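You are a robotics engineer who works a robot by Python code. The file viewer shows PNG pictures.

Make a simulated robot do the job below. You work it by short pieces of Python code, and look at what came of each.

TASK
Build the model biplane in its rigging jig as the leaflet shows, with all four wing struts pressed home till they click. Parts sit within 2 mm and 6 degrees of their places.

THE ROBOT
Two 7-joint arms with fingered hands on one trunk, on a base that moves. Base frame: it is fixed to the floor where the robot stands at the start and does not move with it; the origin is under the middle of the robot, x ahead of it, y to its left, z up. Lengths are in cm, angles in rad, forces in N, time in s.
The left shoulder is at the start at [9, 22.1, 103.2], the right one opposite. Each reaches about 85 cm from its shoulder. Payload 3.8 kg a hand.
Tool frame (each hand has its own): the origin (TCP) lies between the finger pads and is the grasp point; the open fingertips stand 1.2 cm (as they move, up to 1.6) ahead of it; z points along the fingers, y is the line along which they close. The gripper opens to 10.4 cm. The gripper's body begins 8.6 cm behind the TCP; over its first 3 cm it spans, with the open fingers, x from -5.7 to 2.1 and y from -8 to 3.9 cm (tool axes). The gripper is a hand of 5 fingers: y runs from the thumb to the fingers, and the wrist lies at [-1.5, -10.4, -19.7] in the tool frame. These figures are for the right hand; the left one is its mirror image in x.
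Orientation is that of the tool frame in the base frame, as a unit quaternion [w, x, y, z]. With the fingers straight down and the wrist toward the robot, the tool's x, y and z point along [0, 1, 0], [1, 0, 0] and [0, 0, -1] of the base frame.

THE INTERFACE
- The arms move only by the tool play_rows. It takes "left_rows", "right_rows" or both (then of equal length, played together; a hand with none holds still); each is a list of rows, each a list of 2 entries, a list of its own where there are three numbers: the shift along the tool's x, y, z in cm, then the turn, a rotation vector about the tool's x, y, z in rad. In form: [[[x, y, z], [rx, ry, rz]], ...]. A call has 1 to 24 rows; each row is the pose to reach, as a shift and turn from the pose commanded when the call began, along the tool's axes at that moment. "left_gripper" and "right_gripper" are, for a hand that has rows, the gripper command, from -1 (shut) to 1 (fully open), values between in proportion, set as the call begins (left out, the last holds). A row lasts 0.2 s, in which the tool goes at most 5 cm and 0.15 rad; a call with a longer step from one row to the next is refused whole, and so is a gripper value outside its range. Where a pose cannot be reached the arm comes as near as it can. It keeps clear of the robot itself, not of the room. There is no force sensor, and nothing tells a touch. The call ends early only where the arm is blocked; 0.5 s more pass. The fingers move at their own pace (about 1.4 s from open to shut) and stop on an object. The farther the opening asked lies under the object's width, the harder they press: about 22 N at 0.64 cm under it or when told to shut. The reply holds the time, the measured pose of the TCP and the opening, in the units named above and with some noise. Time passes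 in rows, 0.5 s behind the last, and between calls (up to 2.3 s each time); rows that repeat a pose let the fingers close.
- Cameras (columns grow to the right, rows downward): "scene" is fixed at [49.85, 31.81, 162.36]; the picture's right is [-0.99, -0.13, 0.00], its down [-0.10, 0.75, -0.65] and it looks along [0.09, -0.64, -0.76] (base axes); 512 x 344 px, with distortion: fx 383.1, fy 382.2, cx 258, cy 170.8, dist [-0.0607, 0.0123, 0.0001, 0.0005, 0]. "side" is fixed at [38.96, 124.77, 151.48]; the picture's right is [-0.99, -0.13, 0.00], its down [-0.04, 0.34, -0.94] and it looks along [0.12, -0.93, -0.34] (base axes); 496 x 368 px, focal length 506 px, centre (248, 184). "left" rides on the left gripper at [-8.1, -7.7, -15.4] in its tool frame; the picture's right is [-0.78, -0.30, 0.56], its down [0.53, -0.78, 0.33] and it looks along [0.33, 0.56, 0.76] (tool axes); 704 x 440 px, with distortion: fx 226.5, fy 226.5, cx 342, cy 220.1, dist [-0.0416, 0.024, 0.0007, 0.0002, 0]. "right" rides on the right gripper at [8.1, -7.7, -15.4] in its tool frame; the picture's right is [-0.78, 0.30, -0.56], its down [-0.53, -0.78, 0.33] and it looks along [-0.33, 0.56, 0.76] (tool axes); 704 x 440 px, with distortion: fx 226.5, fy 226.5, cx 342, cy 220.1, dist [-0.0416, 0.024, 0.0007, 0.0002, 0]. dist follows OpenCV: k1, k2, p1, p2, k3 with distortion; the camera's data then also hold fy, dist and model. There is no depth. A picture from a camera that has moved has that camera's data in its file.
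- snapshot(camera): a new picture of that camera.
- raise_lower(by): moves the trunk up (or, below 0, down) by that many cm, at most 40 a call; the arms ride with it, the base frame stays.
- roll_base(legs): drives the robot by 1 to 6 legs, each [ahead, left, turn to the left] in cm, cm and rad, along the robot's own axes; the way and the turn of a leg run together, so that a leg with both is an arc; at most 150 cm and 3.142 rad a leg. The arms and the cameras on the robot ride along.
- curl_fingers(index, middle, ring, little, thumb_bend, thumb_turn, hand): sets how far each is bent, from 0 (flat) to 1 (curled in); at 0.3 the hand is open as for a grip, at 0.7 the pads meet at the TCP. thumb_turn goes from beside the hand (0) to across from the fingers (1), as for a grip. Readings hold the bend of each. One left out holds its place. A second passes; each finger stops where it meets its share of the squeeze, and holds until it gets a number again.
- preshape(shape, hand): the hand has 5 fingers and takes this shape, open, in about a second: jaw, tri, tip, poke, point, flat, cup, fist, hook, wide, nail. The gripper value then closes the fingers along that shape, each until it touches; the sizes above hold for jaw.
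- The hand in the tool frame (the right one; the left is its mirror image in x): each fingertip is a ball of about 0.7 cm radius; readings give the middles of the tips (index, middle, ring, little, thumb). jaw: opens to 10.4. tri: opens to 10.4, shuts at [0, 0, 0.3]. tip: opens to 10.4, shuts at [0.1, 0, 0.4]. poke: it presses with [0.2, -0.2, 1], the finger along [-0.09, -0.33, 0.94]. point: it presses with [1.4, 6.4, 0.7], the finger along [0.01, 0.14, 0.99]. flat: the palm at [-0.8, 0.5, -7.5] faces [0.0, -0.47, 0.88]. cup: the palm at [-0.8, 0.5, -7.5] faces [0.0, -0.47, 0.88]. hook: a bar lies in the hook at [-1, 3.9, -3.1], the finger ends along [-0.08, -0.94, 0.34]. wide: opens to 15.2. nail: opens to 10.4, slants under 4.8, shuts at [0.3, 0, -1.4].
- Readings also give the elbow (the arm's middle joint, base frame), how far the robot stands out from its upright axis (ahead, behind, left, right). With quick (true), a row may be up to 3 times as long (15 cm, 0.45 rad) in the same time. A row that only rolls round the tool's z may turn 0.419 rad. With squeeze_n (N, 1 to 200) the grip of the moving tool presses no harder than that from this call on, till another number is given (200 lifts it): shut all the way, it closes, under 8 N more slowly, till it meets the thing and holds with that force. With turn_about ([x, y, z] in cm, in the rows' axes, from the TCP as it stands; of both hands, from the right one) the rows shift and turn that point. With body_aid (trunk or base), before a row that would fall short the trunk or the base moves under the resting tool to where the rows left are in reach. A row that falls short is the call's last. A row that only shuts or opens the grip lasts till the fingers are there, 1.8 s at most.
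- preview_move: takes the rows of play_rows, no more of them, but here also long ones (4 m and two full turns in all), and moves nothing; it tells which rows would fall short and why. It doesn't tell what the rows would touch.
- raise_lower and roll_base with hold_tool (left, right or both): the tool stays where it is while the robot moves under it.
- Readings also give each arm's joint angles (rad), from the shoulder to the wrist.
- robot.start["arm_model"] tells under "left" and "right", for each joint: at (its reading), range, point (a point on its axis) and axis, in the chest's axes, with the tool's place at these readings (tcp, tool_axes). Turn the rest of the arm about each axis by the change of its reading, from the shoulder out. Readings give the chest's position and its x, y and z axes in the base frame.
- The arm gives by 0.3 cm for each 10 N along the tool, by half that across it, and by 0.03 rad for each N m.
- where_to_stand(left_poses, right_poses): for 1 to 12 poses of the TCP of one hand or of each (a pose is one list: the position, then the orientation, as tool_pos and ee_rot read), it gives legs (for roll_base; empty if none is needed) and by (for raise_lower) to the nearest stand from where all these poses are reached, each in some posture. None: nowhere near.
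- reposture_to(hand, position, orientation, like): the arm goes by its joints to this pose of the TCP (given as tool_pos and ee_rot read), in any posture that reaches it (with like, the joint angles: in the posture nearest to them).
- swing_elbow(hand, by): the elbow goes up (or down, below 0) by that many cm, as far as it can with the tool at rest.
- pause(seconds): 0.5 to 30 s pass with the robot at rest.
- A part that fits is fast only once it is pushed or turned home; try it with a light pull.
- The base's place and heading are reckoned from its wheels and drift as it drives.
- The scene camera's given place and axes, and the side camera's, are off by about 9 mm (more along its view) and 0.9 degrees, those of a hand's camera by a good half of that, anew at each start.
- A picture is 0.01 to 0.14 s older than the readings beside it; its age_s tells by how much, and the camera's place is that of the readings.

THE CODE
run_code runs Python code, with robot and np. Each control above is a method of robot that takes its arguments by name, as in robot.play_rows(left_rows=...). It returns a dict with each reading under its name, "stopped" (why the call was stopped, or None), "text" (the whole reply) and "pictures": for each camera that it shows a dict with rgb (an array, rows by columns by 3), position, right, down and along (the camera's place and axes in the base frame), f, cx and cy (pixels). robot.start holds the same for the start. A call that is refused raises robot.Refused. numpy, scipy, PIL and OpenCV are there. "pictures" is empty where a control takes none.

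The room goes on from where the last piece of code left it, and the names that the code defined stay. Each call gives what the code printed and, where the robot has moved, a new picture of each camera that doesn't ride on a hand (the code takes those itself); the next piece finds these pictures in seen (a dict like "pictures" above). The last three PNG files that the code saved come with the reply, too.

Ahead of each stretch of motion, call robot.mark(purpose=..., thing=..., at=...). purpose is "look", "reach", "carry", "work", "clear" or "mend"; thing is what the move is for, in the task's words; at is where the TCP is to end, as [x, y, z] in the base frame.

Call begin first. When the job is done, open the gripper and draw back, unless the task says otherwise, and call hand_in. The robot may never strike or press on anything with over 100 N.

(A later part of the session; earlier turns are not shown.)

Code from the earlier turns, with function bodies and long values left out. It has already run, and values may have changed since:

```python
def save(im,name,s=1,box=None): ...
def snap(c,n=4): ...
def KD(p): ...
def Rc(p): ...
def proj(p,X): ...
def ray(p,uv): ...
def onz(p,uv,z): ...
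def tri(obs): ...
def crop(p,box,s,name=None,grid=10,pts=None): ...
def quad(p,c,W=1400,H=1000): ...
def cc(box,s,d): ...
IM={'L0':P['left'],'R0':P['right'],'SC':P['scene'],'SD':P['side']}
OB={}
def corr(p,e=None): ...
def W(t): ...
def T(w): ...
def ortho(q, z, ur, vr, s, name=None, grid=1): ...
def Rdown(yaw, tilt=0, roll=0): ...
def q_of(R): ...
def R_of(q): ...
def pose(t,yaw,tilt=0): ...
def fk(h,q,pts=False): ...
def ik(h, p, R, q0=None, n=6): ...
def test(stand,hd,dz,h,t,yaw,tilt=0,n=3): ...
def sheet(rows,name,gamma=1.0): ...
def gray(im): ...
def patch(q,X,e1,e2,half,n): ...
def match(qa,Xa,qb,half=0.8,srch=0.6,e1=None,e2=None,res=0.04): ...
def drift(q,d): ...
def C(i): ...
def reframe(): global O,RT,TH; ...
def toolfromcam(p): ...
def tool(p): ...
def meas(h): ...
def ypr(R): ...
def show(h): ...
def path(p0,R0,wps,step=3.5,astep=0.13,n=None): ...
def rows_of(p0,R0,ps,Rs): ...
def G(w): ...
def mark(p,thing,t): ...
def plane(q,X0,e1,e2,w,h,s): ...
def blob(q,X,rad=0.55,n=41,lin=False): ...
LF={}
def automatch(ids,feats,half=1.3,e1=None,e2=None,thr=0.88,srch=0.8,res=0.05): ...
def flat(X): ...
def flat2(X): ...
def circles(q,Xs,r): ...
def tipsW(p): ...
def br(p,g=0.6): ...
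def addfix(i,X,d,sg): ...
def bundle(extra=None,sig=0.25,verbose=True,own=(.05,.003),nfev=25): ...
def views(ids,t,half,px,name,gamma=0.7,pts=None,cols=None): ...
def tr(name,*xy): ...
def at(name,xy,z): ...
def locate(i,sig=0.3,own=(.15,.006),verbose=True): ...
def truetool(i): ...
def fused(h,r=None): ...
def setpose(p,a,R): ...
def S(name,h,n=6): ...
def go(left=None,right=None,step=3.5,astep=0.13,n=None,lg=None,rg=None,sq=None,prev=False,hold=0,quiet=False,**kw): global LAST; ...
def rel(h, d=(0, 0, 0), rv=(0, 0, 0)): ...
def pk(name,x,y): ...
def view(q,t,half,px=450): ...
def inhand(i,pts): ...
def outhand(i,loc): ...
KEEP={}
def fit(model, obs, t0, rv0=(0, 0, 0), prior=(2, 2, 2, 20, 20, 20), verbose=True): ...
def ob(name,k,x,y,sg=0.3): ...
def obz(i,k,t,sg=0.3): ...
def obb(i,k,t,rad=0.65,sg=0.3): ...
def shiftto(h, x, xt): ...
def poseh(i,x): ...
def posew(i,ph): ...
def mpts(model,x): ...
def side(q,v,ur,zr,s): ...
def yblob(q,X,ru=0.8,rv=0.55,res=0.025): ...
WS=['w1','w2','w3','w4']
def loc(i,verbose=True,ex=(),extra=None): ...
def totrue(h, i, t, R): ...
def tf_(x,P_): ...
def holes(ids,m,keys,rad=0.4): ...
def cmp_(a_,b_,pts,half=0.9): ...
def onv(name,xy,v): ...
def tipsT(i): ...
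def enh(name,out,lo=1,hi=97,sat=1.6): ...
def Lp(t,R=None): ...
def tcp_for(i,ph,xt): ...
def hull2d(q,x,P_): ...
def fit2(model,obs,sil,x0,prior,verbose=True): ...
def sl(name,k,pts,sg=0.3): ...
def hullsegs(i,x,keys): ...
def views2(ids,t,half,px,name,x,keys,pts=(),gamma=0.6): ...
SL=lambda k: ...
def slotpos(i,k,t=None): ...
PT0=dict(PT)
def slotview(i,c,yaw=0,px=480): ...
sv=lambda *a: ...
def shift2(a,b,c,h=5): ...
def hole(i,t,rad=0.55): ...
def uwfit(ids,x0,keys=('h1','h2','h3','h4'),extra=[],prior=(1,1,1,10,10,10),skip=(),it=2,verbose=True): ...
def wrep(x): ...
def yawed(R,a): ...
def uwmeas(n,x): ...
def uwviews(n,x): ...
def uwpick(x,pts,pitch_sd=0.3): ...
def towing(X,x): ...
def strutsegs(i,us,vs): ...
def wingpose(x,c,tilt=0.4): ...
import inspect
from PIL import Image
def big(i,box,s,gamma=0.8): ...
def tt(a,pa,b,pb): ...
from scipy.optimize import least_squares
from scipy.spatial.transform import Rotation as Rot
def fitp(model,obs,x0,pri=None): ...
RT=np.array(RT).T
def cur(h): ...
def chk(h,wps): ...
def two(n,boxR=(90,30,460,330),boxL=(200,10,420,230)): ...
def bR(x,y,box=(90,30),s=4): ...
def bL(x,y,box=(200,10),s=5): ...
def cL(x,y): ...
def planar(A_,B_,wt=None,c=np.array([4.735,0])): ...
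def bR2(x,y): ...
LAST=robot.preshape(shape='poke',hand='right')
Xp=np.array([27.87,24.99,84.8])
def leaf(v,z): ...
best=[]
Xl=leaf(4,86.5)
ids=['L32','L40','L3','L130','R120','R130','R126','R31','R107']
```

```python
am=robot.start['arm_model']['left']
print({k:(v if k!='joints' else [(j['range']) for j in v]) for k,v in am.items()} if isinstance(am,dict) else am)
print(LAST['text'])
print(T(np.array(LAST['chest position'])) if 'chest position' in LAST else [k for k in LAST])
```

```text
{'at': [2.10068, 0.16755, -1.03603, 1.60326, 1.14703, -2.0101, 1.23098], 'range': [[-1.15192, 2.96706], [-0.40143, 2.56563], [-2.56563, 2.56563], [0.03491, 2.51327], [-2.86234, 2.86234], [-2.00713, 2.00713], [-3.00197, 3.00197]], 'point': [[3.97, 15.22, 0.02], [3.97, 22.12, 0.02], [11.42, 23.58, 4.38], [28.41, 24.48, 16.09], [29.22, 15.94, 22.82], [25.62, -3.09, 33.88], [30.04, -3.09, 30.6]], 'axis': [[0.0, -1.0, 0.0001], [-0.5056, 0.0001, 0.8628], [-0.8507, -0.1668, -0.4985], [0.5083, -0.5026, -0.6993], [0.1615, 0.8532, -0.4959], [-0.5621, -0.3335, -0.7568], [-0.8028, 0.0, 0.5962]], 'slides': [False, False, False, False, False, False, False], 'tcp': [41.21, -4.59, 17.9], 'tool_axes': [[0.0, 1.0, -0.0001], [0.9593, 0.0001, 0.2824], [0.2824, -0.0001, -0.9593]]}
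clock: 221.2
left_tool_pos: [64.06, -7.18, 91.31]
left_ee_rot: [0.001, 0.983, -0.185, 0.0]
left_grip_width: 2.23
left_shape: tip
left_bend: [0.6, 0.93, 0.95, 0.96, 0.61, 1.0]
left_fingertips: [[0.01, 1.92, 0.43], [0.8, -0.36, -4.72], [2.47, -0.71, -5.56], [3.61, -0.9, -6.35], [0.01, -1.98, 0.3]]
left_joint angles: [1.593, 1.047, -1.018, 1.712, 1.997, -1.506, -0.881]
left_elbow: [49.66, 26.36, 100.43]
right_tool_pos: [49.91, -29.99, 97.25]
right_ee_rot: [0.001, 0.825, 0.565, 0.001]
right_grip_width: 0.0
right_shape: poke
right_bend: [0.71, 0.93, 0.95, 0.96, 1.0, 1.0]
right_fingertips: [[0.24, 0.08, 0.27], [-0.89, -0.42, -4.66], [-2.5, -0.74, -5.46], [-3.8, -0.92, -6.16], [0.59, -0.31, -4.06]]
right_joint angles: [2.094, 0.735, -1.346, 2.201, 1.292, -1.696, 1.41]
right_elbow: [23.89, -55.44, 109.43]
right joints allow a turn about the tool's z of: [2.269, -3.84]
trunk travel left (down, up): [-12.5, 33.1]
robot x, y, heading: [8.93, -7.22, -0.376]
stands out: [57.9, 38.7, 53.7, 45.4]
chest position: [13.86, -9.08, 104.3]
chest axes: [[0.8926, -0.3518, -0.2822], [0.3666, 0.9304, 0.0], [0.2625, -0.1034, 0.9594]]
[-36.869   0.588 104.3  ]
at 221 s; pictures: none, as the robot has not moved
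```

```python
def FK2(h,q):
    m=robot.start['arm_model'][h]
    Rm=np.eye(3);tm=np.zeros(3);pts=[]
    for j in range(7):
        pt=np.array(m['point'][j]);ax=np.array(m['axis'][j]);ax=ax/np.linalg.norm(ax)
        pts.append(Rm@pt+tm)
        Rj=Rot.from_rotvec(ax*(q[j]-m['at'][j])).as_matrix()
        tm=Rm@(pt-Rj@pt)+tm; Rm=Rm@Rj
    Cx=np.array(LAST['chest axes']).T; cp=np.array(LAST['chest position'])
    f=lambda p:T(Cx@p+cp)
    return f(Rm@np.array(m['tcp'])+tm), RT.T@Cx@Rm@np.array(m['tool_axes']).T, np.array([f(p) for p in pts])
qL=np.array(LAST['left_joint angles'])
t,R,pts=FK2('left',qL); print(t,np.round(R,2),np.round(pts,1),sep='\n')
rng=np.array(am['range'])
def IK2(h,t,R,q0,wq=0.02):
    rg=np.array(robot.start['arm_model'][h]['range'])
    def f(q):
        t_,R_,_=FK2(h,q)
        return np.r_[t_-t,20*Rot.from_matrix(R_@R.T).as_rotvec(),wq*(q-q0)]
    s=least_squares(f,np.clip(q0,rg[:,0]+.02,rg[:,1]-.02),bounds=(rg[:,0]+.01,rg[:,1]-.01))
    return s.x,np.linalg.norm(s.fun[:6])
def Rpick(phi,psi=0):
    # lean phi toward tool -x (hand body toward -v), yaw psi
    return Rot.from_rotvec([0,0,np.radians(psi)]).as_matrix()@Rot.from_rotvec([np.radians(phi),0,0]).as_matrix()@Rdown(0)
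M180=np.array([[0,0,-1],[0,-1,0],[-1,0,0.]])  # z->-u, u->-z, v->-v
def Rins(phi,psi=0): return M180@Rpick(phi,psi)
print(np.round(Rpick(30),2),np.round(Rins(30),2),np.linalg.det(M180))
from scipy.spatial.transform import Slerp
for phi in (0,20,35,50):
  for psi in (0,20):
    q,e=IK2('left',np.array([27.97,25.02,85.6]),Rpick(phi,psi),qL)
    s='phi %d psi %d pick e%.2f %s'%(phi,psi,e,np.round(q,2))
    Rm=Rot.from_rotvec([0,0,np.radians(-90)]).as_matrix()@Rdown(0)
    R1,R2=Rpick(phi,psi),Rins(phi,psi)
    ax=np.array([-1,0,1])/2**.5
    for a in np.linspace(0,1,9)[1:]:
        R_=Rot.from_rotvec(-ax*np.pi*a).as_matrix()@R1
        t_=np.array([27.97,25.02,92])*(1-a)+np.array([0.5,0,89])*a
        q,e=IK2('left',t_,R_,q)
    print(s,'| ins e%.2f'%e,np.round(q,2),'elbow',np.round(FK2('left',q)[2][3]),'wrist',np.round(FK2('left',q)[2][5]), np.abs(R_-R2).max().round(2))
```

```text
[ 9.275 20.511 91.181]
[[ 1. -0. -0.]
 [-0. -1. -0.]
 [-0.  0. -1.]]
[[-33.   15.8 103.2]
 [-32.9  22.7 103.2]
 [-28.6  30.2 102.1]
 [-16.2  46.6 100.3]
 [ -6.3  43.2 103.5]
 [ 10.8  31.  110.9]
 [ 10.8  27.7 106.5]]
[[ 0.    1.    0.  ]
 [ 0.87  0.    0.5 ]
 [ 0.5   0.   -0.87]] [[-0.5   0.    0.87]
 [-0.87  0.   -0.5 ]
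 [ 0.   -1.    0.  ]] 1.0
phi 0 psi 0 pick e0.00 [ 1.58  0.79 -1.1   1.44  0.99 -1.26  0.59] | ins e0.00 [ 2.09  0.23 -1.83  2.41  0.82 -1.82 -0.96] elbow [ -4.  26. 109.] wrist [-19.  -1.  99.] 0.0
phi 0 psi 20 pick e0.00 [ 1.59  0.72 -1.12  1.44  0.8  -1.44  0.97] | ins e0.26 [ 1.42  0.42 -1.47  2.5   0.24 -1.9  -1.25] elbow [-7. 32. 92.] wrist [-19.   2.  99.] 0.0
phi 20 psi 0 pick e0.00 [ 1.64  0.68 -1.22  1.44  0.72 -1.44  0.58] | ins e2.01 [ 0.15 -0.16 -0.89  2.5  -0.6  -1.63 -2.99] elbow [-35.  16.  75.] wrist [-18.   3. 100.] 0.0
phi 20 psi 20 pick e0.00 [ 1.73  0.55 -1.33  1.28  0.7  -1.62  0.87] | ins e3.86 [-0.17 -0.3  -0.8   2.5  -0.49 -1.19 -2.99] elbow [-43.  12.  78.] wrist [-17.   4.  96.] 0.0
phi 35 psi 0 pick e0.00 [ 1.69  0.59 -1.34  1.41  0.56 -1.55  0.55] | ins e3.93 [ 0.43  0.03 -0.7   2.5  -0.02 -1.76 -2.99] elbow [-27.  22.  75.] wrist [-13.   7. 101.] 0.0
phi 35 psi 20 pick e0.00 [ 1.8   0.41 -1.5   1.13  0.65 -1.7   0.79] | ins e4.61 [ 0.12  0.25 -0.49  2.5   0.38 -1.05 -2.99] elbow [-35.  28.  74.] wrist [-12.  12.  92.] 0.0
phi 50 psi 0 pick e0.00 [ 1.73  0.5  -1.49  1.36  0.43 -1.64  0.52] | ins e3.12 [ 0.58  0.49 -0.52  2.5   0.74 -1.47 -2.99] elbow [-23.  35.  79.] wrist [ -9.  14. 100.] 0.0
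phi 50 psi 20 pick e0.00 [ 1.84  0.25 -1.68  0.95  0.63 -1.75  0.69] | ins e2.39 [ 0.32  0.77 -0.49  2.5   0.86 -0.74 -2.99] elbow [-29.  42.  81.] wrist [-11.  17.  93.] 0.0
at 221 s; pictures: none, as the robot has not moved
```

```python
rs=np.random.RandomState(0)
def margin(q): return np.min(np.minimum(q-rng[:,0],rng[:,1]-q))
def sols(t,R,n=14,h='left'):
    out=[]
    for k in range(n):
        q0=rng[:,0]+(rng[:,1]-rng[:,0])*(0.15+0.7*rs.rand(7))
        q,e=IK2(h,t,R,q0,0.002)
        if e<0.1: out.append(q)
    return out
import time; t0_=time.time()
for phi,psi in [(0,0),(0,-25),(0,25),(30,0),(30,-25),(30,25),(55,0),(-20,0)]:
    ss=sols(np.array([-0.8,0,89]),Rins(phi,psi),8)
    ss.sort(key=lambda q:-margin(q))
    print(phi,psi,len(ss))
    for q in ss[:3]: print('    m%.2f'%margin(q),np.round(q,2),'elbow',np.round(FK2('left',q)[2][3]))
print(time.time()-t0_)
```

```text
0 0 6
    m0.09 [ 0.4  -0.05 -1.1   2.43 -0.78 -1.9  -2.53] elbow [-28.  19.  75.]
    m0.09 [ 2.41  0.09 -1.95  2.43 -2.11  1.6   2.4 ] elbow [ -7.  23. 118.]
    m0.07 [-0.13 -0.33 -1.06  2.43  2.04  1.47  0.3 ] elbow [-42.  11.  78.]
0 -25 6
    m0.19 [ 0.19 -0.21 -1.12  2.28  1.93  1.8   0.17] elbow [-34.  14.  75.]
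    m0.18 [ 0.19 -0.22 -1.12  2.28  1.92  1.79  0.17] elbow [-34.  14.  75.]
    m0.01 [ 0.42 -0.11 -1.17  2.28 -1.05 -2.   -2.87] elbow [-28.  17.  75.]
0 25 0
30 0 0
30 -25 0
30 25 0
55 0 0
-20 0 8
    m0.01 [ 0.11 -0.39 -1.09  2.18  1.85  1.75  0.66] elbow [-36.   9.  77.]
    m0.01 [ 0.11 -0.39 -1.09  2.18 -1.29 -1.75 -2.48] elbow [-36.   9.  77.]
    m0.01 [ 0.39 -0.26 -1.12  2.18 -1.09 -2.   -2.38] elbow [-29.  13.  76.]
42.65723133087158
at 221 s; pictures: none, as the robot has not moved
```

```python
m_=robot.start['arm_model']['left']
PT=np.array(m_['point']);AX=np.array(m_['axis']);AX/=np.linalg.norm(AX,axis=1)[:,None];AT=np.array(m_['at'])
def rotm(a,th):
    K=np.array([[0,-a[2],a[1]],[a[2],0,-a[0]],[-a[1],a[0],0]]); return np.eye(3)+np.sin(th)*K+(1-np.cos(th))*K@K
def FKf(q,off):
    Cx=RT.T@np.array(LAST['chest axes']).T; cp=T(np.array(LAST['chest position']))+off
    Rm=Cx.copy();tm=cp.copy();pts=[];axs=[]
    for j in range(7):
        pts.append(Rm@PT[j]+tm);axs.append(Rm@AX[j])
        Rj=rotm(AX[j],q[j]-AT[j]); tm=Rm@(PT[j]-Rj@PT[j])+tm; Rm=Rm@Rj
    return Rm@np.array(m_['tcp'])+tm,Rm@np.array(m_['tool_axes']).T,np.array(pts),np.array(axs)
def IKf(t,R,q,off,it=30,null=0.15):
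    q=q.copy()
    for k in range(it):
        t_,R_,pts,axs=FKf(q,off)
        e=np.r_[t-t_,20*Rot.from_matrix(R@R_.T).as_rotvec()]
        J=np.vstack([np.cross(axs,t_-pts).T,20*axs.T])
        Jp=J.T@np.linalg.inv(J@J.T+0.5*np.eye(6))
        g=np.exp(-(q-rng[:,0])/0.25)-np.exp(-(rng[:,1]-q)/0.25)
        dq=Jp@e+null*(np.eye(7)-Jp@J)@g*(k<it-6)
        q=np.clip(q+np.clip(dq,-.2,.2),rng[:,0],rng[:,1])
    return q,np.linalg.norm(e)
def sim(phi,psi,off,kind='up',sgn=-1):
    q,e=IKf(np.array([27.97,25.02,85.6]),Rpick(phi,psi),qL,np.zeros(3),60)
    R1=Rpick(phi,psi); worst=9;we=e
    for a in np.linspace(0,1,13)[1:]:
        if kind=='up': R_=Rot.from_rotvec(sgn*np.array([-1,0,1])/2**.5*np.pi*a).as_matrix()@R1
        else: R_=Rot.from_rotvec([0,-np.pi/2*a,0]).as_matrix()@R1
        b=min(1,a*1.0)
        t_=np.array([27.97,25.02,92])*(1-b)+np.array([-1.5,0,89])*b
        q,e=IKf(t_,R_,q,np.array(off)*min(1,a*1.5),20); worst=min(worst,margin(q)); we=max(we,e)
    pts=FKf(q,np.array(off))[2]
    print(kind,'phi',phi,'psi',psi,'off',off,'worst m %.2f err %.2f end m %.2f'%(worst,we,margin(q)),np.round(q,2),'elbow',np.round(pts[3]),'wrist',np.round(pts[5]))
for off in [(0,0,0),(0,0,15),(0,0,28),(-10,0,0),(-18,0,0)]:
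    for phi,psi in [(0,0),(20,0),(40,0)]:
        sim(phi,psi,off)
for phi in (0,-20,-40): sim(phi,0,(0,0,0),'down')
```

```text
up phi 0 psi 0 off (0, 0, 0) worst m 0.07 err 0.00 end m 0.07 [ 2.4   0.09 -1.93  2.44  1.03 -1.63 -0.73] elbow [ -7.  22. 117.] wrist [-21.  -1.  99.]
up phi 20 psi 0 off (0, 0, 0) worst m 0.00 err 5.59 end m 0.00 [ 2.19  0.46 -1.93  2.51  0.64 -1.52 -1.16] elbow [ -7.  33. 111.] wrist [-17.   4. 100.]
up phi 40 psi 0 off (0, 0, 0) worst m 0.00 err 12.33 end m 0.00 [ 1.97  0.97 -1.86  2.51  0.5  -1.11 -1.76] elbow [-14.  45. 105.] wrist [-10.  13.  99.]
up phi 0 psi 0 off (0, 0, 15) worst m 0.21 err 0.00 end m 0.21 [ 1.8   0.06 -2.2   2.23  0.44 -1.8  -0.76] elbow [ -4.  22. 115.] wrist [-21.  -1.  99.]
up phi 20 psi 0 off (0, 0, 15) worst m 0.12 err 0.00 end m 0.12 [ 1.43  0.55 -2.02  2.39 -0.1  -1.54 -1.41] elbow [ -9.  36. 106.] wrist [-21.   5.  99.]
up phi 40 psi 0 off (0, 0, 15) worst m 0.06 err 0.00 end m 0.06 [ 1.42  0.87 -1.98  2.45 -0.14 -1.03 -1.73] elbow [-14.  43. 108.] wrist [-18.  12.  99.]
up phi 0 psi 0 off (0, 0, 28) worst m 0.35 err 0.00 end m 0.35 [ 1.11  0.29 -2.02  1.87 -0.22 -1.66 -1.15] elbow [-13.  28. 111.] wrist [-21.  -1.  99.]
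up phi 20 psi 0 off (0, 0, 28) worst m 0.50 err 0.00 end m 0.50 [ 1.05  0.55 -1.96  2.02 -0.43 -1.29 -1.41] elbow [-16.  36. 111.] wrist [-21.   5.  99.]
up phi 40 psi 0 off (0, 0, 28) worst m 0.43 err 0.00 end m 0.45 [ 1.12  0.76 -1.98  2.07 -0.48 -0.86 -1.56] elbow [-16.  41. 115.] wrist [-18.  12.  99.]
up phi 0 psi 0 off (-10, 0, 0) worst m 0.28 err 0.00 end m 0.28 [ 2.2   0.3  -1.93  2.23  0.81 -1.55 -1.09] elbow [-15.  28. 112.] wrist [-21.  -1.  99.]
up phi 20 psi 0 off (-10, 0, 0) worst m 0.13 err 0.00 end m 0.13 [ 2.04  0.62 -1.86  2.39  0.59 -1.3  -1.48] elbow [-18.  37. 107.] wrist [-21.   5.  99.]
up phi 40 psi 0 off (-10, 0, 0) worst m 0.10 err 0.00 end m 0.10 [ 2.08  0.88 -1.92  2.41  0.64 -0.84 -1.88] elbow [-22.  43. 107.] wrist [-18.  12.  99.]
up phi 0 psi 0 off (-18, 0, 0) worst m 0.51 err 0.00 end m 0.51 [ 2.06  0.36 -1.86  2.01  0.72 -1.44 -1.33] elbow [-23.  30. 108.] wrist [-21.  -1.  99.]
up phi 20 psi 0 off (-18, 0, 0) worst m 0.38 err 0.00 end m 0.38 [ 2.    0.62 -1.83  2.14  0.63 -1.12 -1.65] elbow [-26.  37. 106.] wrist [-21.   5.  99.]
up phi 40 psi 0 off (-18, 0, 0) worst m 0.38 err 0.00 end m 0.38 [ 2.16  0.78 -2.    2.13  0.77 -0.64 -1.99] elbow [-29.  41. 109.] wrist [-18.  12.  99.]
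down phi 0 psi 0 off (0, 0, 0) worst m 0.03 err 0.00 end m 0.35 [ 0.65  0.51 -1.5   2.16 -1.81 -1.5   1.51] elbow [-23.  34.  78.] wrist [-21.   1.  79.]
down phi -20 psi 0 off (0, 0, 0) worst m 0.00 err 0.00 end m 0.24 [ 0.61  0.76 -1.4   2.27 -1.84 -1.19  1.87] elbow [-25.  41.  81.] wrist [-20.   8.  79.]
down phi -40 psi 0 off (0, 0, 0) worst m 0.11 err 0.00 end m 0.23 [-0.32  0.05 -0.32  2.28 -0.7   0.65  0.73] elbow [-47.  23.  78.] wrist [-16.  14.  79.]
at 221 s; pictures: none, as the robot has not moved
```

```python
from PIL import ImageDraw
import cv2
def vview(i,X,half,px,gamma=0.8):
    # virtual camera at the real camera's place, looking at X, up = +z ; returns image and projector
    c=C(i); p=T(c['position']); a=X-p; d=np.linalg.norm(a); a/=d
    r=np.cross(a,[0,0,1.]); r/=np.linalg.norm(r); dn=np.cross(a,r)
    g=(np.arange(px)+0.5-px/2)/(px/2)*half
    P=X+g[None,:,None]*r+g[:,None,None]*dn
    Wp=P.reshape(-1,3)@RT.T+W(np.zeros(3))
    uv=np.asarray(proj(c,Wp)).reshape(px,px,2).astype(np.float32)
    im=cv2.remap(IM[i]['rgb'].astype(np.float32),uv[...,0],uv[...,1],cv2.INTER_CUBIC)
    im=(np.clip(im/255,0,1)**gamma*255).astype(np.uint8)
    def pr(Y):
        Y=np.atleast_2d(Y)-p; s=d/(Y@a); return np.stack([Y@r*s,Y@dn*s],1)/half*(px/2)+px/2-0.5
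    return im,pr
def lathe(base,ax,prof,n=36):
    ax=np.array(ax,float);ax/=np.linalg.norm(ax); e1=np.cross(ax,[0.3,0.9,0.2]);e1/=np.linalg.norm(e1);e2=np.cross(ax,e1)
    th=np.linspace(0,2*np.pi,n,endpoint=False)
    return np.vstack([base+ax*z+r*(np.cos(th)[:,None]*e1+np.sin(th)[:,None]*e2) for z,r in prof])
def overlay(ids,X,half,px,shapes,name,cols=3,marks=(),gamma=0.8):
    ims=[]
    for i in ids:
        im,pr=vview(i,np.array(X,float),half,px,gamma); I=Image.fromarray(im); D=ImageDraw.Draw(I)
        for sh in shapes:
            h=cv2.convexHull(pr(sh).astype(np.float32))[:,0]
            L=np.vstack([h,h[:1]]); s=np.r_[0,np.cumsum(np.linalg.norm(np.diff(L,axis=0),axis=1))]
            for u in np.arange(0,s[-1],7):
                x,y=np.interp(u,s,L[:,0]),np.interp(u,s,L[:,1]); D.ellipse([x-.8,y-.8,x+.8,y+.8],fill=(0,255,255))
        for m in marks:
            x,y=pr(np.array(m,float))[0]; D.ellipse([x-3,y-3,x+3,y+3],outline=(0,255,0))
        D.text((3,3),i,fill=(0,255,255)); ims.append(np.array(I))
    while len(ims)%cols: ims.append(np.zeros_like(ims[0]))
    Image.fromarray(np.vstack([np.hstack(ims[k:k+cols]) for k in range(0,len(ims),cols)])).save(name)
PROF=[(0,0.69),(0.8,0.69),(1.2,0.54),(1.5,0.3),(1.72,0.02)]
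overlay(['L32','L40','L3','L130','R120','L56'],[27.97,25.02,85.2],1.5,480,[lathe(np.array([27.97,25.02,84.45]),[0,0,1],PROF)],'a.png')
Xn=np.array([1.65,0,89.0]); vis=[]
for i in IM:
    if i[0] not in 'RL': continue
    try:
        c=C(i); p=np.ravel(proj(c,W(Xn))); dv=W(Xn)-c['position']; d=np.linalg.norm(dv); ct=T(c['position'])
        if dv@c['along']>0.3*d and 10<p[0]<694 and 10<p[1]<430 and ct[0]<0 and int(''.join(ch for ch in i if ch.isdigit()))>=22: vis.append((round(-(1.65-ct[0])/d/d*100,2),i,np.round(ct,1).tolist()))
    except Exception as e: pass
vis.sort(); print(vis[:50])
```

```text
[(np.float64(-1.92), 'L64', [-4.4, 1.9, 105.6]), (np.float64(-1.89), 'L65', [-4.4, 1.8, 105.7]), (np.float64(-1.87), 'L66', [-4.5, 1.8, 105.9]), (np.float64(-1.87), 'L67', [-4.3, 1.9, 105.7]), (np.float64(-1.83), 'L53', [-4.4, -3.4, 105.8]), (np.float64(-1.83), 'L63', [-4.4, 1.9, 106.0]), (np.float64(-1.74), 'L49', [-4.5, -3.5, 106.4]), (np.float64(-1.73), 'L62', [-4.3, 1.9, 106.4]), (np.float64(-1.72), 'L61', [-4.3, 2.1, 106.5]), (np.float64(-1.56), 'L60', [-4.7, 2.0, 108.0]), (np.float64(-1.52), 'R113', [-3.9, 5.5, 106.5]), (np.float64(-1.5), 'R112', [-3.9, 5.5, 106.5]), (np.float64(-1.47), 'R111', [-3.9, 5.5, 106.7]), (np.float64(-1.45), 'R110', [-4.0, 5.5, 107.1]), (np.float64(-1.42), 'R109', [-4.0, 5.3, 107.4]), (np.float64(-1.38), 'L48', [-3.5, -3.2, 107.3]), (np.float64(-1.34), 'R108', [-3.9, 5.2, 107.9]), (np.float64(-1.31), 'L76', [-4.4, 12.3, 105.6]), (np.float64(-1.27), 'L77', [-4.3, 12.4, 105.8]), (np.float64(-1.26), 'L75', [-4.4, 12.3, 106.0]), (np.float64(-1.26), 'L79', [-4.3, 12.3, 105.8]), (np.float64(-1.25), 'L74', [-4.5, 12.3, 106.3]), (np.float64(-1.25), 'L78', [-4.3, 12.3, 106.0]), (np.float64(-1.23), 'L73', [-4.3, 12.2, 106.4]), (np.float64(-1.22), 'L72',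 [-4.5, 12.4, 106.6]), (np.float64(-1.15), 'L80', [-9.2, 25.9, 101.4]), (np.float64(-1.15), 'L81', [-9.2, 26.0, 101.6]), (np.float64(-1.1), 'L71', [-4.7, 11.8, 108.9]), (np.float64(-1.09), 'R107', [-3.4, 4.7, 109.4]), (np.float64(-1.06), 'L94', [-4.9, 17.6, 105.2]), (np.float64(-1.06), 'R129', [-2.8, 3.2, 108.8]), (np.float64(-1.05), 'L93', [-4.8, 17.3, 105.4]), (np.float64(-1.04), 'L85', [-4.9, 17.5, 105.6]), (np.float64(-1.04), 'L87', [-4.9, 17.6, 105.7]), (np.float64(-1.04), 'L88', [-4.8, 17.5, 105.6]), (np.float64(-1.04), 'L92', [-4.8, 17.4, 105.7]), (np.float64(-1.04), 'L95', [-4.8, 17.5, 105.5]), (np.float64(-1.04), 'R128', [-2.8, 3.1, 109.0]), (np.float64(-1.03), 'L90', [-4.8, 17.3, 105.8]), (np.float64(-1.02), 'L84', [-4.9, 17.6, 105.9]), (np.float64(-1.02), 'L86', [-4.8, 17.5, 105.8]), (np.float64(-1.01), 'L89', [-4.9, 17.6, 106.0]), (np.float64(-1.01), 'L91', [-4.7, 17.4, 105.8]), (np.float64(-1.01), 'L96', [-4.6, 17.7, 105.2]), (np.float64(-0.99), 'L83', [-4.7, 17.6, 106.1]), (np.float64(-0.99), 'R127', [-2.9, 3.1, 109.8]), (np.float64(-0.92), 'L82', [-4.7, 17.5, 107.5]), (np.float64(-0.85), 'L68', [-6.0, 26.0, 101.6]), (np.float64(-0.85), 'L69', [-5.8, 25.9, 101.7]), (np.float64(-0.85), 'L69b', [-5.8, 25.9, 101.7])]
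at 221 s; pictures: a.png
```

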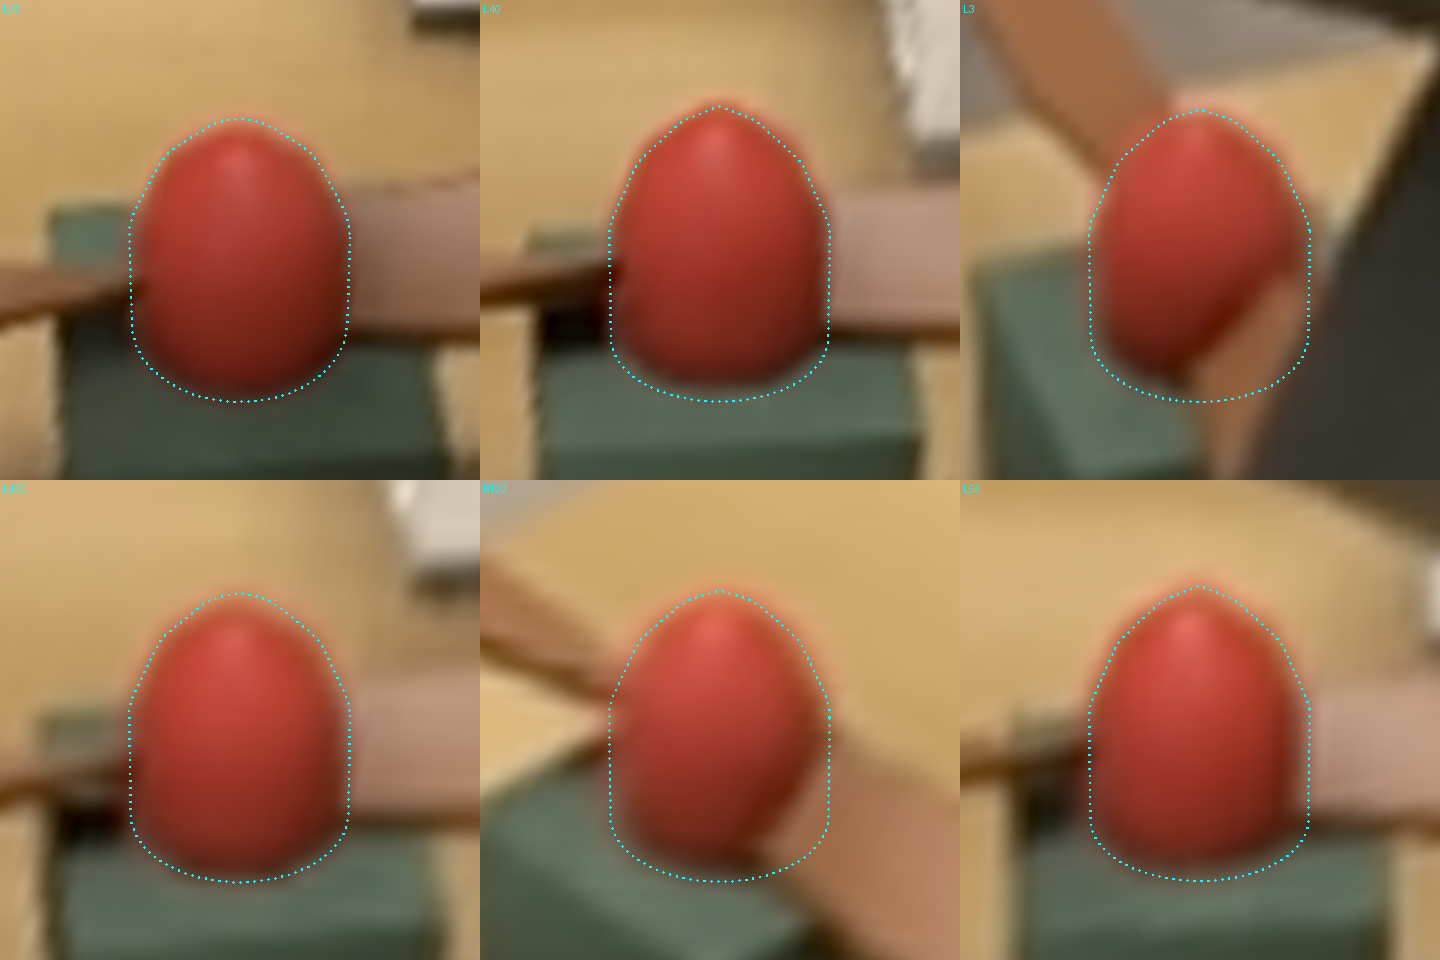

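```python
views(['L64','L67','L53','L76','L80','L69','R113','R129','R130','R126b','L94','L130'],np.array([1.65,0,89.0]),1.8,360,'a.png',cols=4)
```

```text
at 221 s; pictures: a.png
```

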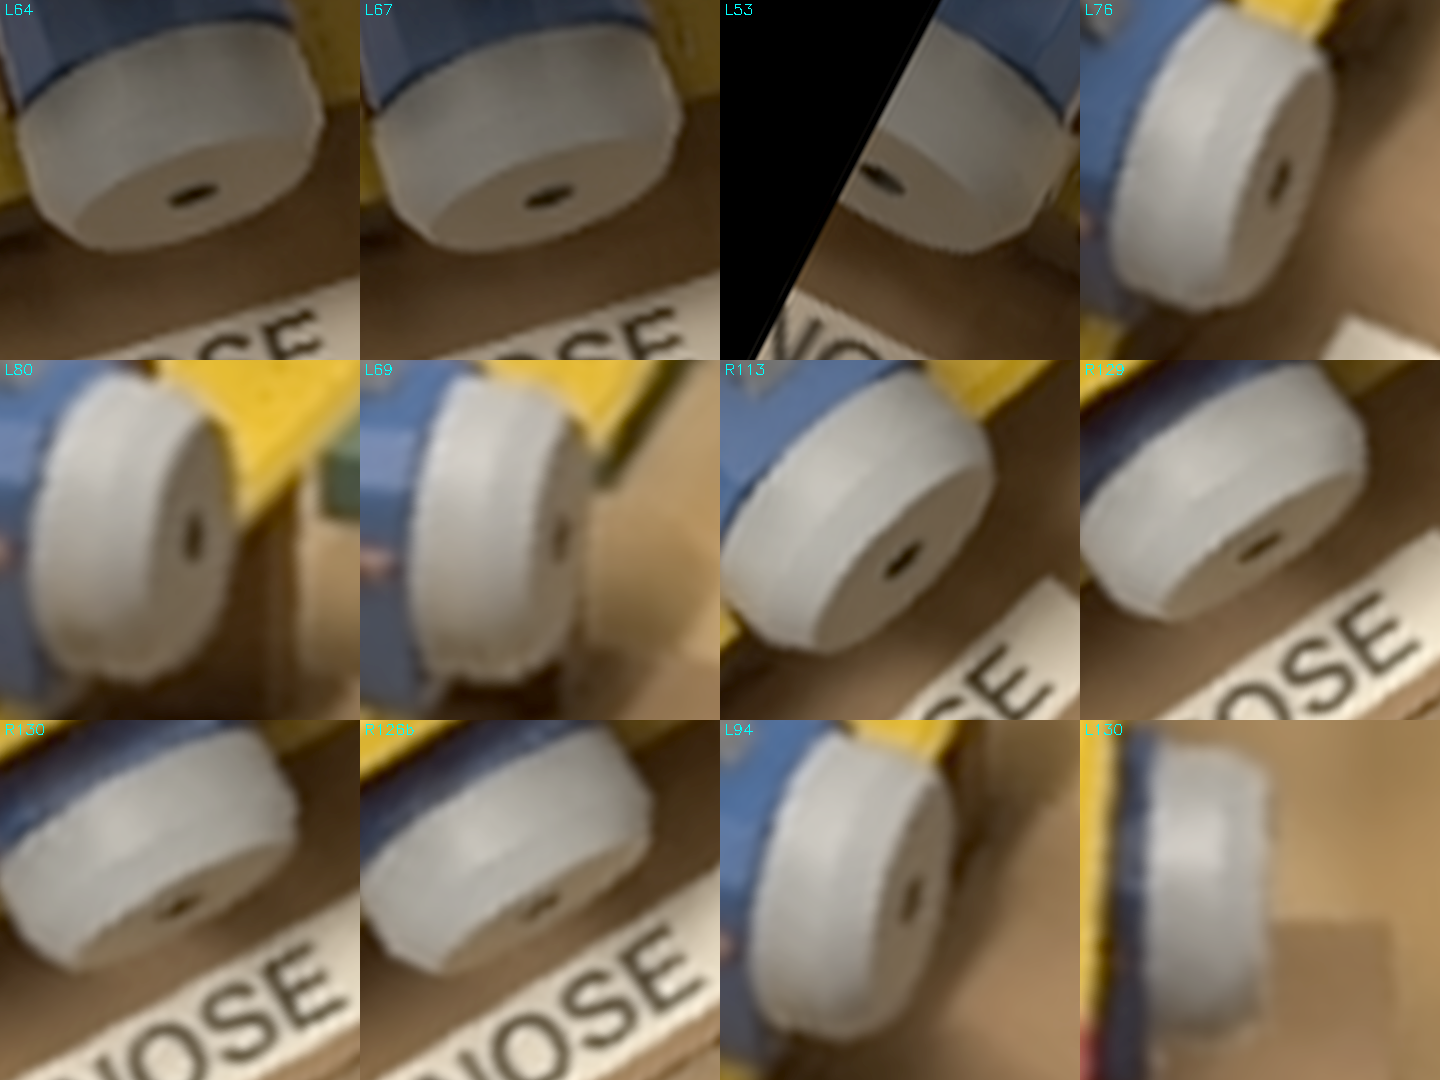

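```python
print('early',tr('a.png',(194,195),(549,196),(882,180),(1280,181),(194,540),(562,540)))
for xy in [(902,561),(1260,547),(178,906),(539,906),(911,901)]:
    print(at('a.png',xy,88.95))
```

```text
early (array([ 1.453,  0.012, 89.072]), np.float64(3.0))
[ 1.489  0.132 88.95 ]
[ 1.602  0.034 88.95 ]
[ 1.616  0.042 88.95 ]
[ 1.612  0.036 88.95 ]
[ 1.561 -0.078 88.95 ]
at 221 s; pictures: none, as the robot has not moved
```

```python
print(tr('a.png',(194,195),(549,196),(1280,181),(194,540),(562,540)))
print(tr('a.png',(549,196),(562,540)))
print(tr('a.png',(1280,181),(194,540)))
print(tr('a.png',(194,195),(194,540)))
for z in (88.9,89.05):
    for xy in [(194,195),(549,196),(882,180),(1280,181),(194,540),(562,540),(1260,547),(178,906)]: print(z,at('a.png',xy,z))
```

```text
(array([ 1.467, -0.059, 89.003]), np.float64(0.4))
(array([ 1.442, -0.033, 89.017]), np.float64(0.2))
(array([ 1.495, -0.071, 88.995]), np.float64(0.3))
(array([ 1.497, -0.081, 88.981]), np.float64(0.5))
88.9 [ 1.491 -0.098 88.9  ]
88.9 [ 1.495 -0.046 88.9  ]
88.9 [ 1.599  0.178 88.9  ]
88.9 [ 1.501 -0.152 88.9  ]
88.9 [ 1.607 -0.263 88.9  ]
88.9 [ 1.496 -0.265 88.9  ]
88.9 [ 1.613  0.026 88.9  ]
88.9 [ 1.626  0.037 88.9  ]
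89.05 [ 1.438 -0.08  89.05 ]
89.05 [ 1.443 -0.028 89.05 ]
89.05 [ 1.545  0.147 89.05 ]
89.05 [ 1.447 -0.039 89.05 ]
89.05 [ 1.478  0.05  89.05 ]
89.05 [ 1.41   0.041 89.05 ]
89.05 [ 1.58  0.05 89.05]
89.05 [ 1.597  0.053 89.05 ]
at 221 s; pictures: none, as the robot has not moved
```

```python
Rp=Rpick(25,1.3)
cs=np.array([27.97,25.02,85.2])
tp=cs-Rp@np.array([0,0,0.37])
hov=tp+np.array([0,-0.4,2.0])
t0,R0=cur('left')
Rm=Slerp([0,1],Rot.from_matrix([R0,Rp]))([0.55]).as_matrix()[0]
wps=[(np.array([20.5,23.3,92.0]),Rm),(hov,Rp)]
chk('left',wps)
go(left=wps,step=3.0,astep=0.13,prev=True)
ps,Rs=path(W(t0),RT@R0,wps,3.0,0.13) if False else (None,None)
for t_,R_ in [(t0,R0)]+wps: print('cam',np.round(t_+R_@np.array([-8.1,-7.7,-15.4]),1),'wrist',np.round(t_+R_@np.array([1.5,-10.4,-19.7]),1))
```

```text
d [11.5  2.8  0.5] rot(T) deg [ 10.9 -10.7  49.3]
  d [18.97  3.96 -3.96] rot(T) deg [ 19.9 -19.4  89.7]
16 every row is in reach
cam [  0.9  28.2 106.9] wrist [ 10.5  30.9 111.2]
cam [  8.1  18.6 105.7] wrist [ 11.8  26.3 112.3]
cam [20.6 10.4 98.1] wrist [ 17.7  17.3 106. ]
at 221 s; pictures: scene, side
```

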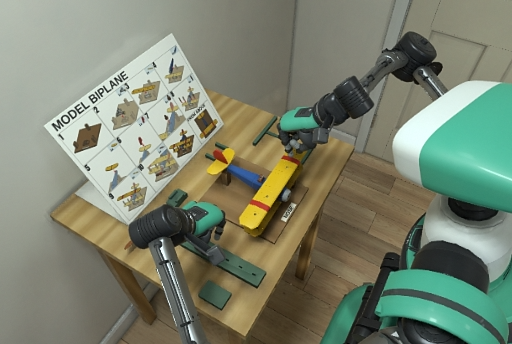

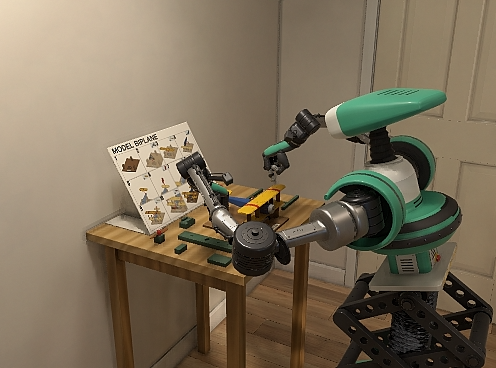

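```python
mark('reach','propeller',hov)
go(left=wps,step=3.0,astep=0.13,lg=G(3.0),hold=1)
S('L131','left');S('R131','right')
loc('L131',ex=WS);loc('R131',ex=WS)
tp_=tipsT('L131'); print(tp_)
Image.fromarray(big('L131',(0,0,704,440),2)).save('b.png')
PROF=[(0,0.65),(0.72,0.65),(1.12,0.52),(1.42,0.29),(1.65,0.02)]
def ball(c,r=0.7): return lathe(np.array(c)-[0,0,r],[0,0,1],[(r-r*np.cos(a),r*np.sin(a)+1e-3) for a in np.linspace(0,np.pi,13)])
overlay(['L131','R131'],[27.97,25.02,86.2],3.0,700,[lathe(np.array([27.97,25.02,84.53]),[0,0,1],PROF),ball(tp_[0]),ball(tp_[4])],'a.png',cols=2)
```

```text
left T [28.138 24.479 87.239] ypr [ 1.26  0.01 25.09] err [ 0.164  0.016 -0.296] [ 0.09  0.02 -0.04] w 2.72 q [ 1.76  0.64 -1.36  1.41  0.74 -1.48  0.61]
Traceback (most recent call last):
  File "code246", line 4, in <module>
    loc('L131',ex=WS);loc('R131',ex=WS)
    ~~~^^^^^^^^^^^^^^
  File "code41", line 19, in loc
    OB[i]={}; automatch([i],LF,e1=le1,e2=le2); automatch([i],{'n0':0,'n1':0},half=1.2,thr=0.88)
              ~~~~~~~~~^^^^^^^^^^^^^^^^^^^^^^
  File "code15", line 26, in automatch
    X=PT.get(k,X)
      ^^^^^^
AttributeError: 'numpy.ndarray' object has no attribute 'get'
at 225 s; pictures: scene, side
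```

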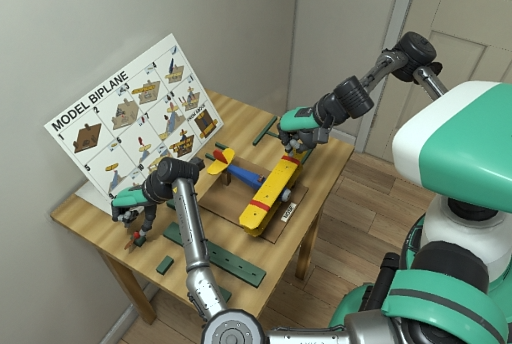

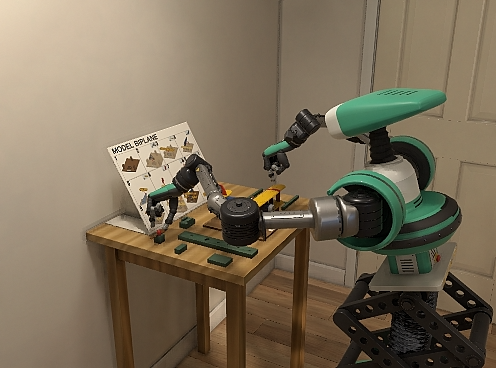

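```python
PTa=PT
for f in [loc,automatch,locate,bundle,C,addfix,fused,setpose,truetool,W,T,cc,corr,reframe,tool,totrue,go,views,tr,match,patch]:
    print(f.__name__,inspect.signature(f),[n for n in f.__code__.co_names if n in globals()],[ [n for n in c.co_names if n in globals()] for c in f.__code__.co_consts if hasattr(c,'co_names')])
import gc
cands=[o for o in gc.get_objects() if isinstance(o,dict) and 'n0' in o and len(o)>10]
print(len(cands)); 
names={id(v):k for k,v in globals().items()}
for o in cands[:400]:
    v=o['n0']
    if np.shape(v)==(3,): print(names.get(id(o)),len(o),v)
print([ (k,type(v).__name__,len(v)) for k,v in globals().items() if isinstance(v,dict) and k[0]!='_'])
```

```text
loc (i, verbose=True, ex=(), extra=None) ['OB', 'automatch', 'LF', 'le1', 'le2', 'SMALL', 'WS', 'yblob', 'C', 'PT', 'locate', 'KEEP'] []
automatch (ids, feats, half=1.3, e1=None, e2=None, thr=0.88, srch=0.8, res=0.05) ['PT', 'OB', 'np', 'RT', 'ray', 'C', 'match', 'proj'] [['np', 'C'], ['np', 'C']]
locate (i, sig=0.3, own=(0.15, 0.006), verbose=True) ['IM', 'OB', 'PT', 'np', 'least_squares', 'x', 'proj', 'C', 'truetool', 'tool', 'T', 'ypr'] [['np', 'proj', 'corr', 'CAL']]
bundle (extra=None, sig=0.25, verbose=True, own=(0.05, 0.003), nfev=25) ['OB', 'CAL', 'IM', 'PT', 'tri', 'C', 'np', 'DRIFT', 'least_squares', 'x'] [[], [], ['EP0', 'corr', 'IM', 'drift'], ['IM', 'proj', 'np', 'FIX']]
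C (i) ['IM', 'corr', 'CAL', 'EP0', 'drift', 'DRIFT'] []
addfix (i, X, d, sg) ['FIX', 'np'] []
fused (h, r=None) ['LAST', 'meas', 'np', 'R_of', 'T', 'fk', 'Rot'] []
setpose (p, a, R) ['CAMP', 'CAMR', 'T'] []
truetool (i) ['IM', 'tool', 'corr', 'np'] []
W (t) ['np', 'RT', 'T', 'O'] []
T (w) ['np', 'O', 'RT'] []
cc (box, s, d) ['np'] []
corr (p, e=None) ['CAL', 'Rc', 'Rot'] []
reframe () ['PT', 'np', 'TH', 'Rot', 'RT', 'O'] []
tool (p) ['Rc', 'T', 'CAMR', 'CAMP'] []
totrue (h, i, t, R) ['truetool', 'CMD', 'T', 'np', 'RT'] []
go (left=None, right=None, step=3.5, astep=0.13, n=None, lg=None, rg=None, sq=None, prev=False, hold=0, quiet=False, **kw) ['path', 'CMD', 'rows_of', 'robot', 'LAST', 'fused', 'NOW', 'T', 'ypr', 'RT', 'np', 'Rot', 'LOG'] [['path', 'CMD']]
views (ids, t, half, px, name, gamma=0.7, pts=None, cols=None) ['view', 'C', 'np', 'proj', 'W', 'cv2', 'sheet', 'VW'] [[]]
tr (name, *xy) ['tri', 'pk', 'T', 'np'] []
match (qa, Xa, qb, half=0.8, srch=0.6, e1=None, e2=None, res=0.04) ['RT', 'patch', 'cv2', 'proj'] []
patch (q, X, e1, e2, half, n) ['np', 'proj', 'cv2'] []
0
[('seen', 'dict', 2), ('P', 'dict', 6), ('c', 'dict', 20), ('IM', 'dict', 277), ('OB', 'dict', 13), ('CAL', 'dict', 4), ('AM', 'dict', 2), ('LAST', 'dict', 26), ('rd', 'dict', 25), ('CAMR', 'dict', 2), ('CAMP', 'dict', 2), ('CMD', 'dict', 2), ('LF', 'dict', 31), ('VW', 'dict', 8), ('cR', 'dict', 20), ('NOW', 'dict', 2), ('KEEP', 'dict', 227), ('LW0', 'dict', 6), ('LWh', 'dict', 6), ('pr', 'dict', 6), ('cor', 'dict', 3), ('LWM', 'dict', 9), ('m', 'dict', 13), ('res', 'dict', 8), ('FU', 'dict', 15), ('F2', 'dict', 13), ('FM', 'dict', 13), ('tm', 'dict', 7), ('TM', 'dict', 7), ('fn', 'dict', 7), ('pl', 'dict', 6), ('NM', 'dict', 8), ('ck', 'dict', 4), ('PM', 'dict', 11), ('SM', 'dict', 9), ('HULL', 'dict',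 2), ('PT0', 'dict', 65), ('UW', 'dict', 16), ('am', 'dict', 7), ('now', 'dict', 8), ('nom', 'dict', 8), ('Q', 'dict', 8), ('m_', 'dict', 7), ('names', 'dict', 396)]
at 225 s; pictures: none, as the robot has not moved
```

```python
print(list(PT0.keys())); print(list(OB.keys())); print(list(LF.keys())); print(WS)
k0=list(KEEP.keys())[-1]; print(k0,list(KEEP[k0].keys()))
allk=set(k for d in list(KEEP.values())+list(OB.values()) for k in d); print('missing',allk-set(PT0))
for i in ['R130','L130','R126','R107','L96','L32']:
    r=[np.ravel(proj(C(i),PT0[k]))-np.ravel(v) for k,v in KEEP[i].items() if k in PT0]
    print(i,len(r),np.sqrt(np.mean(np.square(r))).round(3),np.abs(r).max().round(2))
```

```text
['c1', 'c2', 'h2', 'h3', 'h4', 'jFL', 'jFR', 'jNL', 'jNR', 'lBL', 'lBR', 'lTL', 'lTR', 'nFL', 'nFR', 'nNL', 'nNR', 's1', 's2', 's3', 's4', 'spin', 'tNL', 'u1', 'u2', 'h1', 'u3', 'u4', 'f0', 'f1', 'f2', 'f3', 'f4', 'f5', 'f6', 'f7', 'f8', 'f9', 'f10', 'f11', 'f12', 'f13', 'f14', 'f15', 'f16', 'f17', 'f18', 'f19', 'f20', 'f21', 'f22', 'f23', 'f24', 'f25', 'f26', 'f27', 'f28', 'f29', 'f30', 'n0', 'n1', 'w1', 'w2', 'w3', 'w4']
['L0', 'R0', 'SC', 'SD', 'L1', 'R1', 'L2', 'R2', 'L3', 'L5', 'L8', 'R8', 'L131']
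['f0', 'f1', 'f2', 'f3', 'f4', 'f5', 'f6', 'f7', 'f8', 'f9', 'f10', 'f11', 'f12', 'f13', 'f14', 'f15', 'f16', 'f17', 'f18', 'f19', 'f20', 'f21', 'f22', 'f23', 'f24', 'f25', 'f26', 'f27', 'f28', 'f29', 'f30']
['w1', 'w2', 'w3', 'w4']
L130 ['f6', 'f8', 'f9', 'f13', 'f17', 'f21', 'f25', 'f26', 'f27', 'f29', 'f30', 'n0']
missing set()
R130 24 0.087 0.21
L130 12 0.09 0.22
R126 23 0.061 0.14
R107 22 0.063 0.14
L96 8 0.067 0.14
L32 16 0.111 0.22
at 225 s; pictures: none, as the robot has not moved
```

```python
PT={k:np.array(v,float).copy() for k,v in PT0.items()}
def FKf(q,off):
    Cx=RT.T@np.array(LAST['chest axes']).T; cp=T(np.array(LAST['chest position']))+off
    Rm=Cx.copy();tm=cp.copy();pts=[];axs=[]
    for j in range(7):
        pts.append(Rm@PTa[j]+tm);axs.append(Rm@AX[j])
        Rj=rotm(AX[j],q[j]-AT[j]); tm=Rm@(PTa[j]-Rj@PTa[j])+tm; Rm=Rm@Rj
    return Rm@np.array(m_['tcp'])+tm,Rm@np.array(m_['tool_axes']).T,np.array(pts),np.array(axs)
OB.pop('L131',None)
loc('L131',ex=WS);loc('R131',ex=WS)
tp_=tipsT('L131'); print(tp_)
Image.fromarray(big('L131',(0,0,704,440),2)).save('b.png')
PROF=[(0,0.65),(0.72,0.65),(1.12,0.52),(1.42,0.29),(1.65,0.02)]
def ball(c,r=0.7): return lathe(np.array(c)-[0,0,r],[0,0,1],[(r-r*np.cos(a),r*np.sin(a)+1e-3) for a in np.linspace(0,np.pi,13)])
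overlay(['L131','R131'],[27.97,25.02,86.2],3.0,700,[lathe(np.array([27.97,25.02,84.53]),[0,0,1],PROF),ball(tp_[0]),ball(tp_[4])],'a.png',cols=2)
```

```text
L131 too few 1
    []
R131 n 22 rms 0.07 {} own [-0.045 -0.04  -0.021 -0.001  0.     0.   ] tool [ 4.386 -5.748 97.238] [-0.003 -0.234  0.013] minus given [0.012 0.074 0.002]
    ['n0', 'n1']
[[30.295 24.61  86.803]
 [27.807 23.195 91.853]
 [27.432 24.343 93.322]
 [27.227 25.036 94.521]
 [25.816 24.515 86.983]]
at 225 s; pictures: b.png, a.png
```

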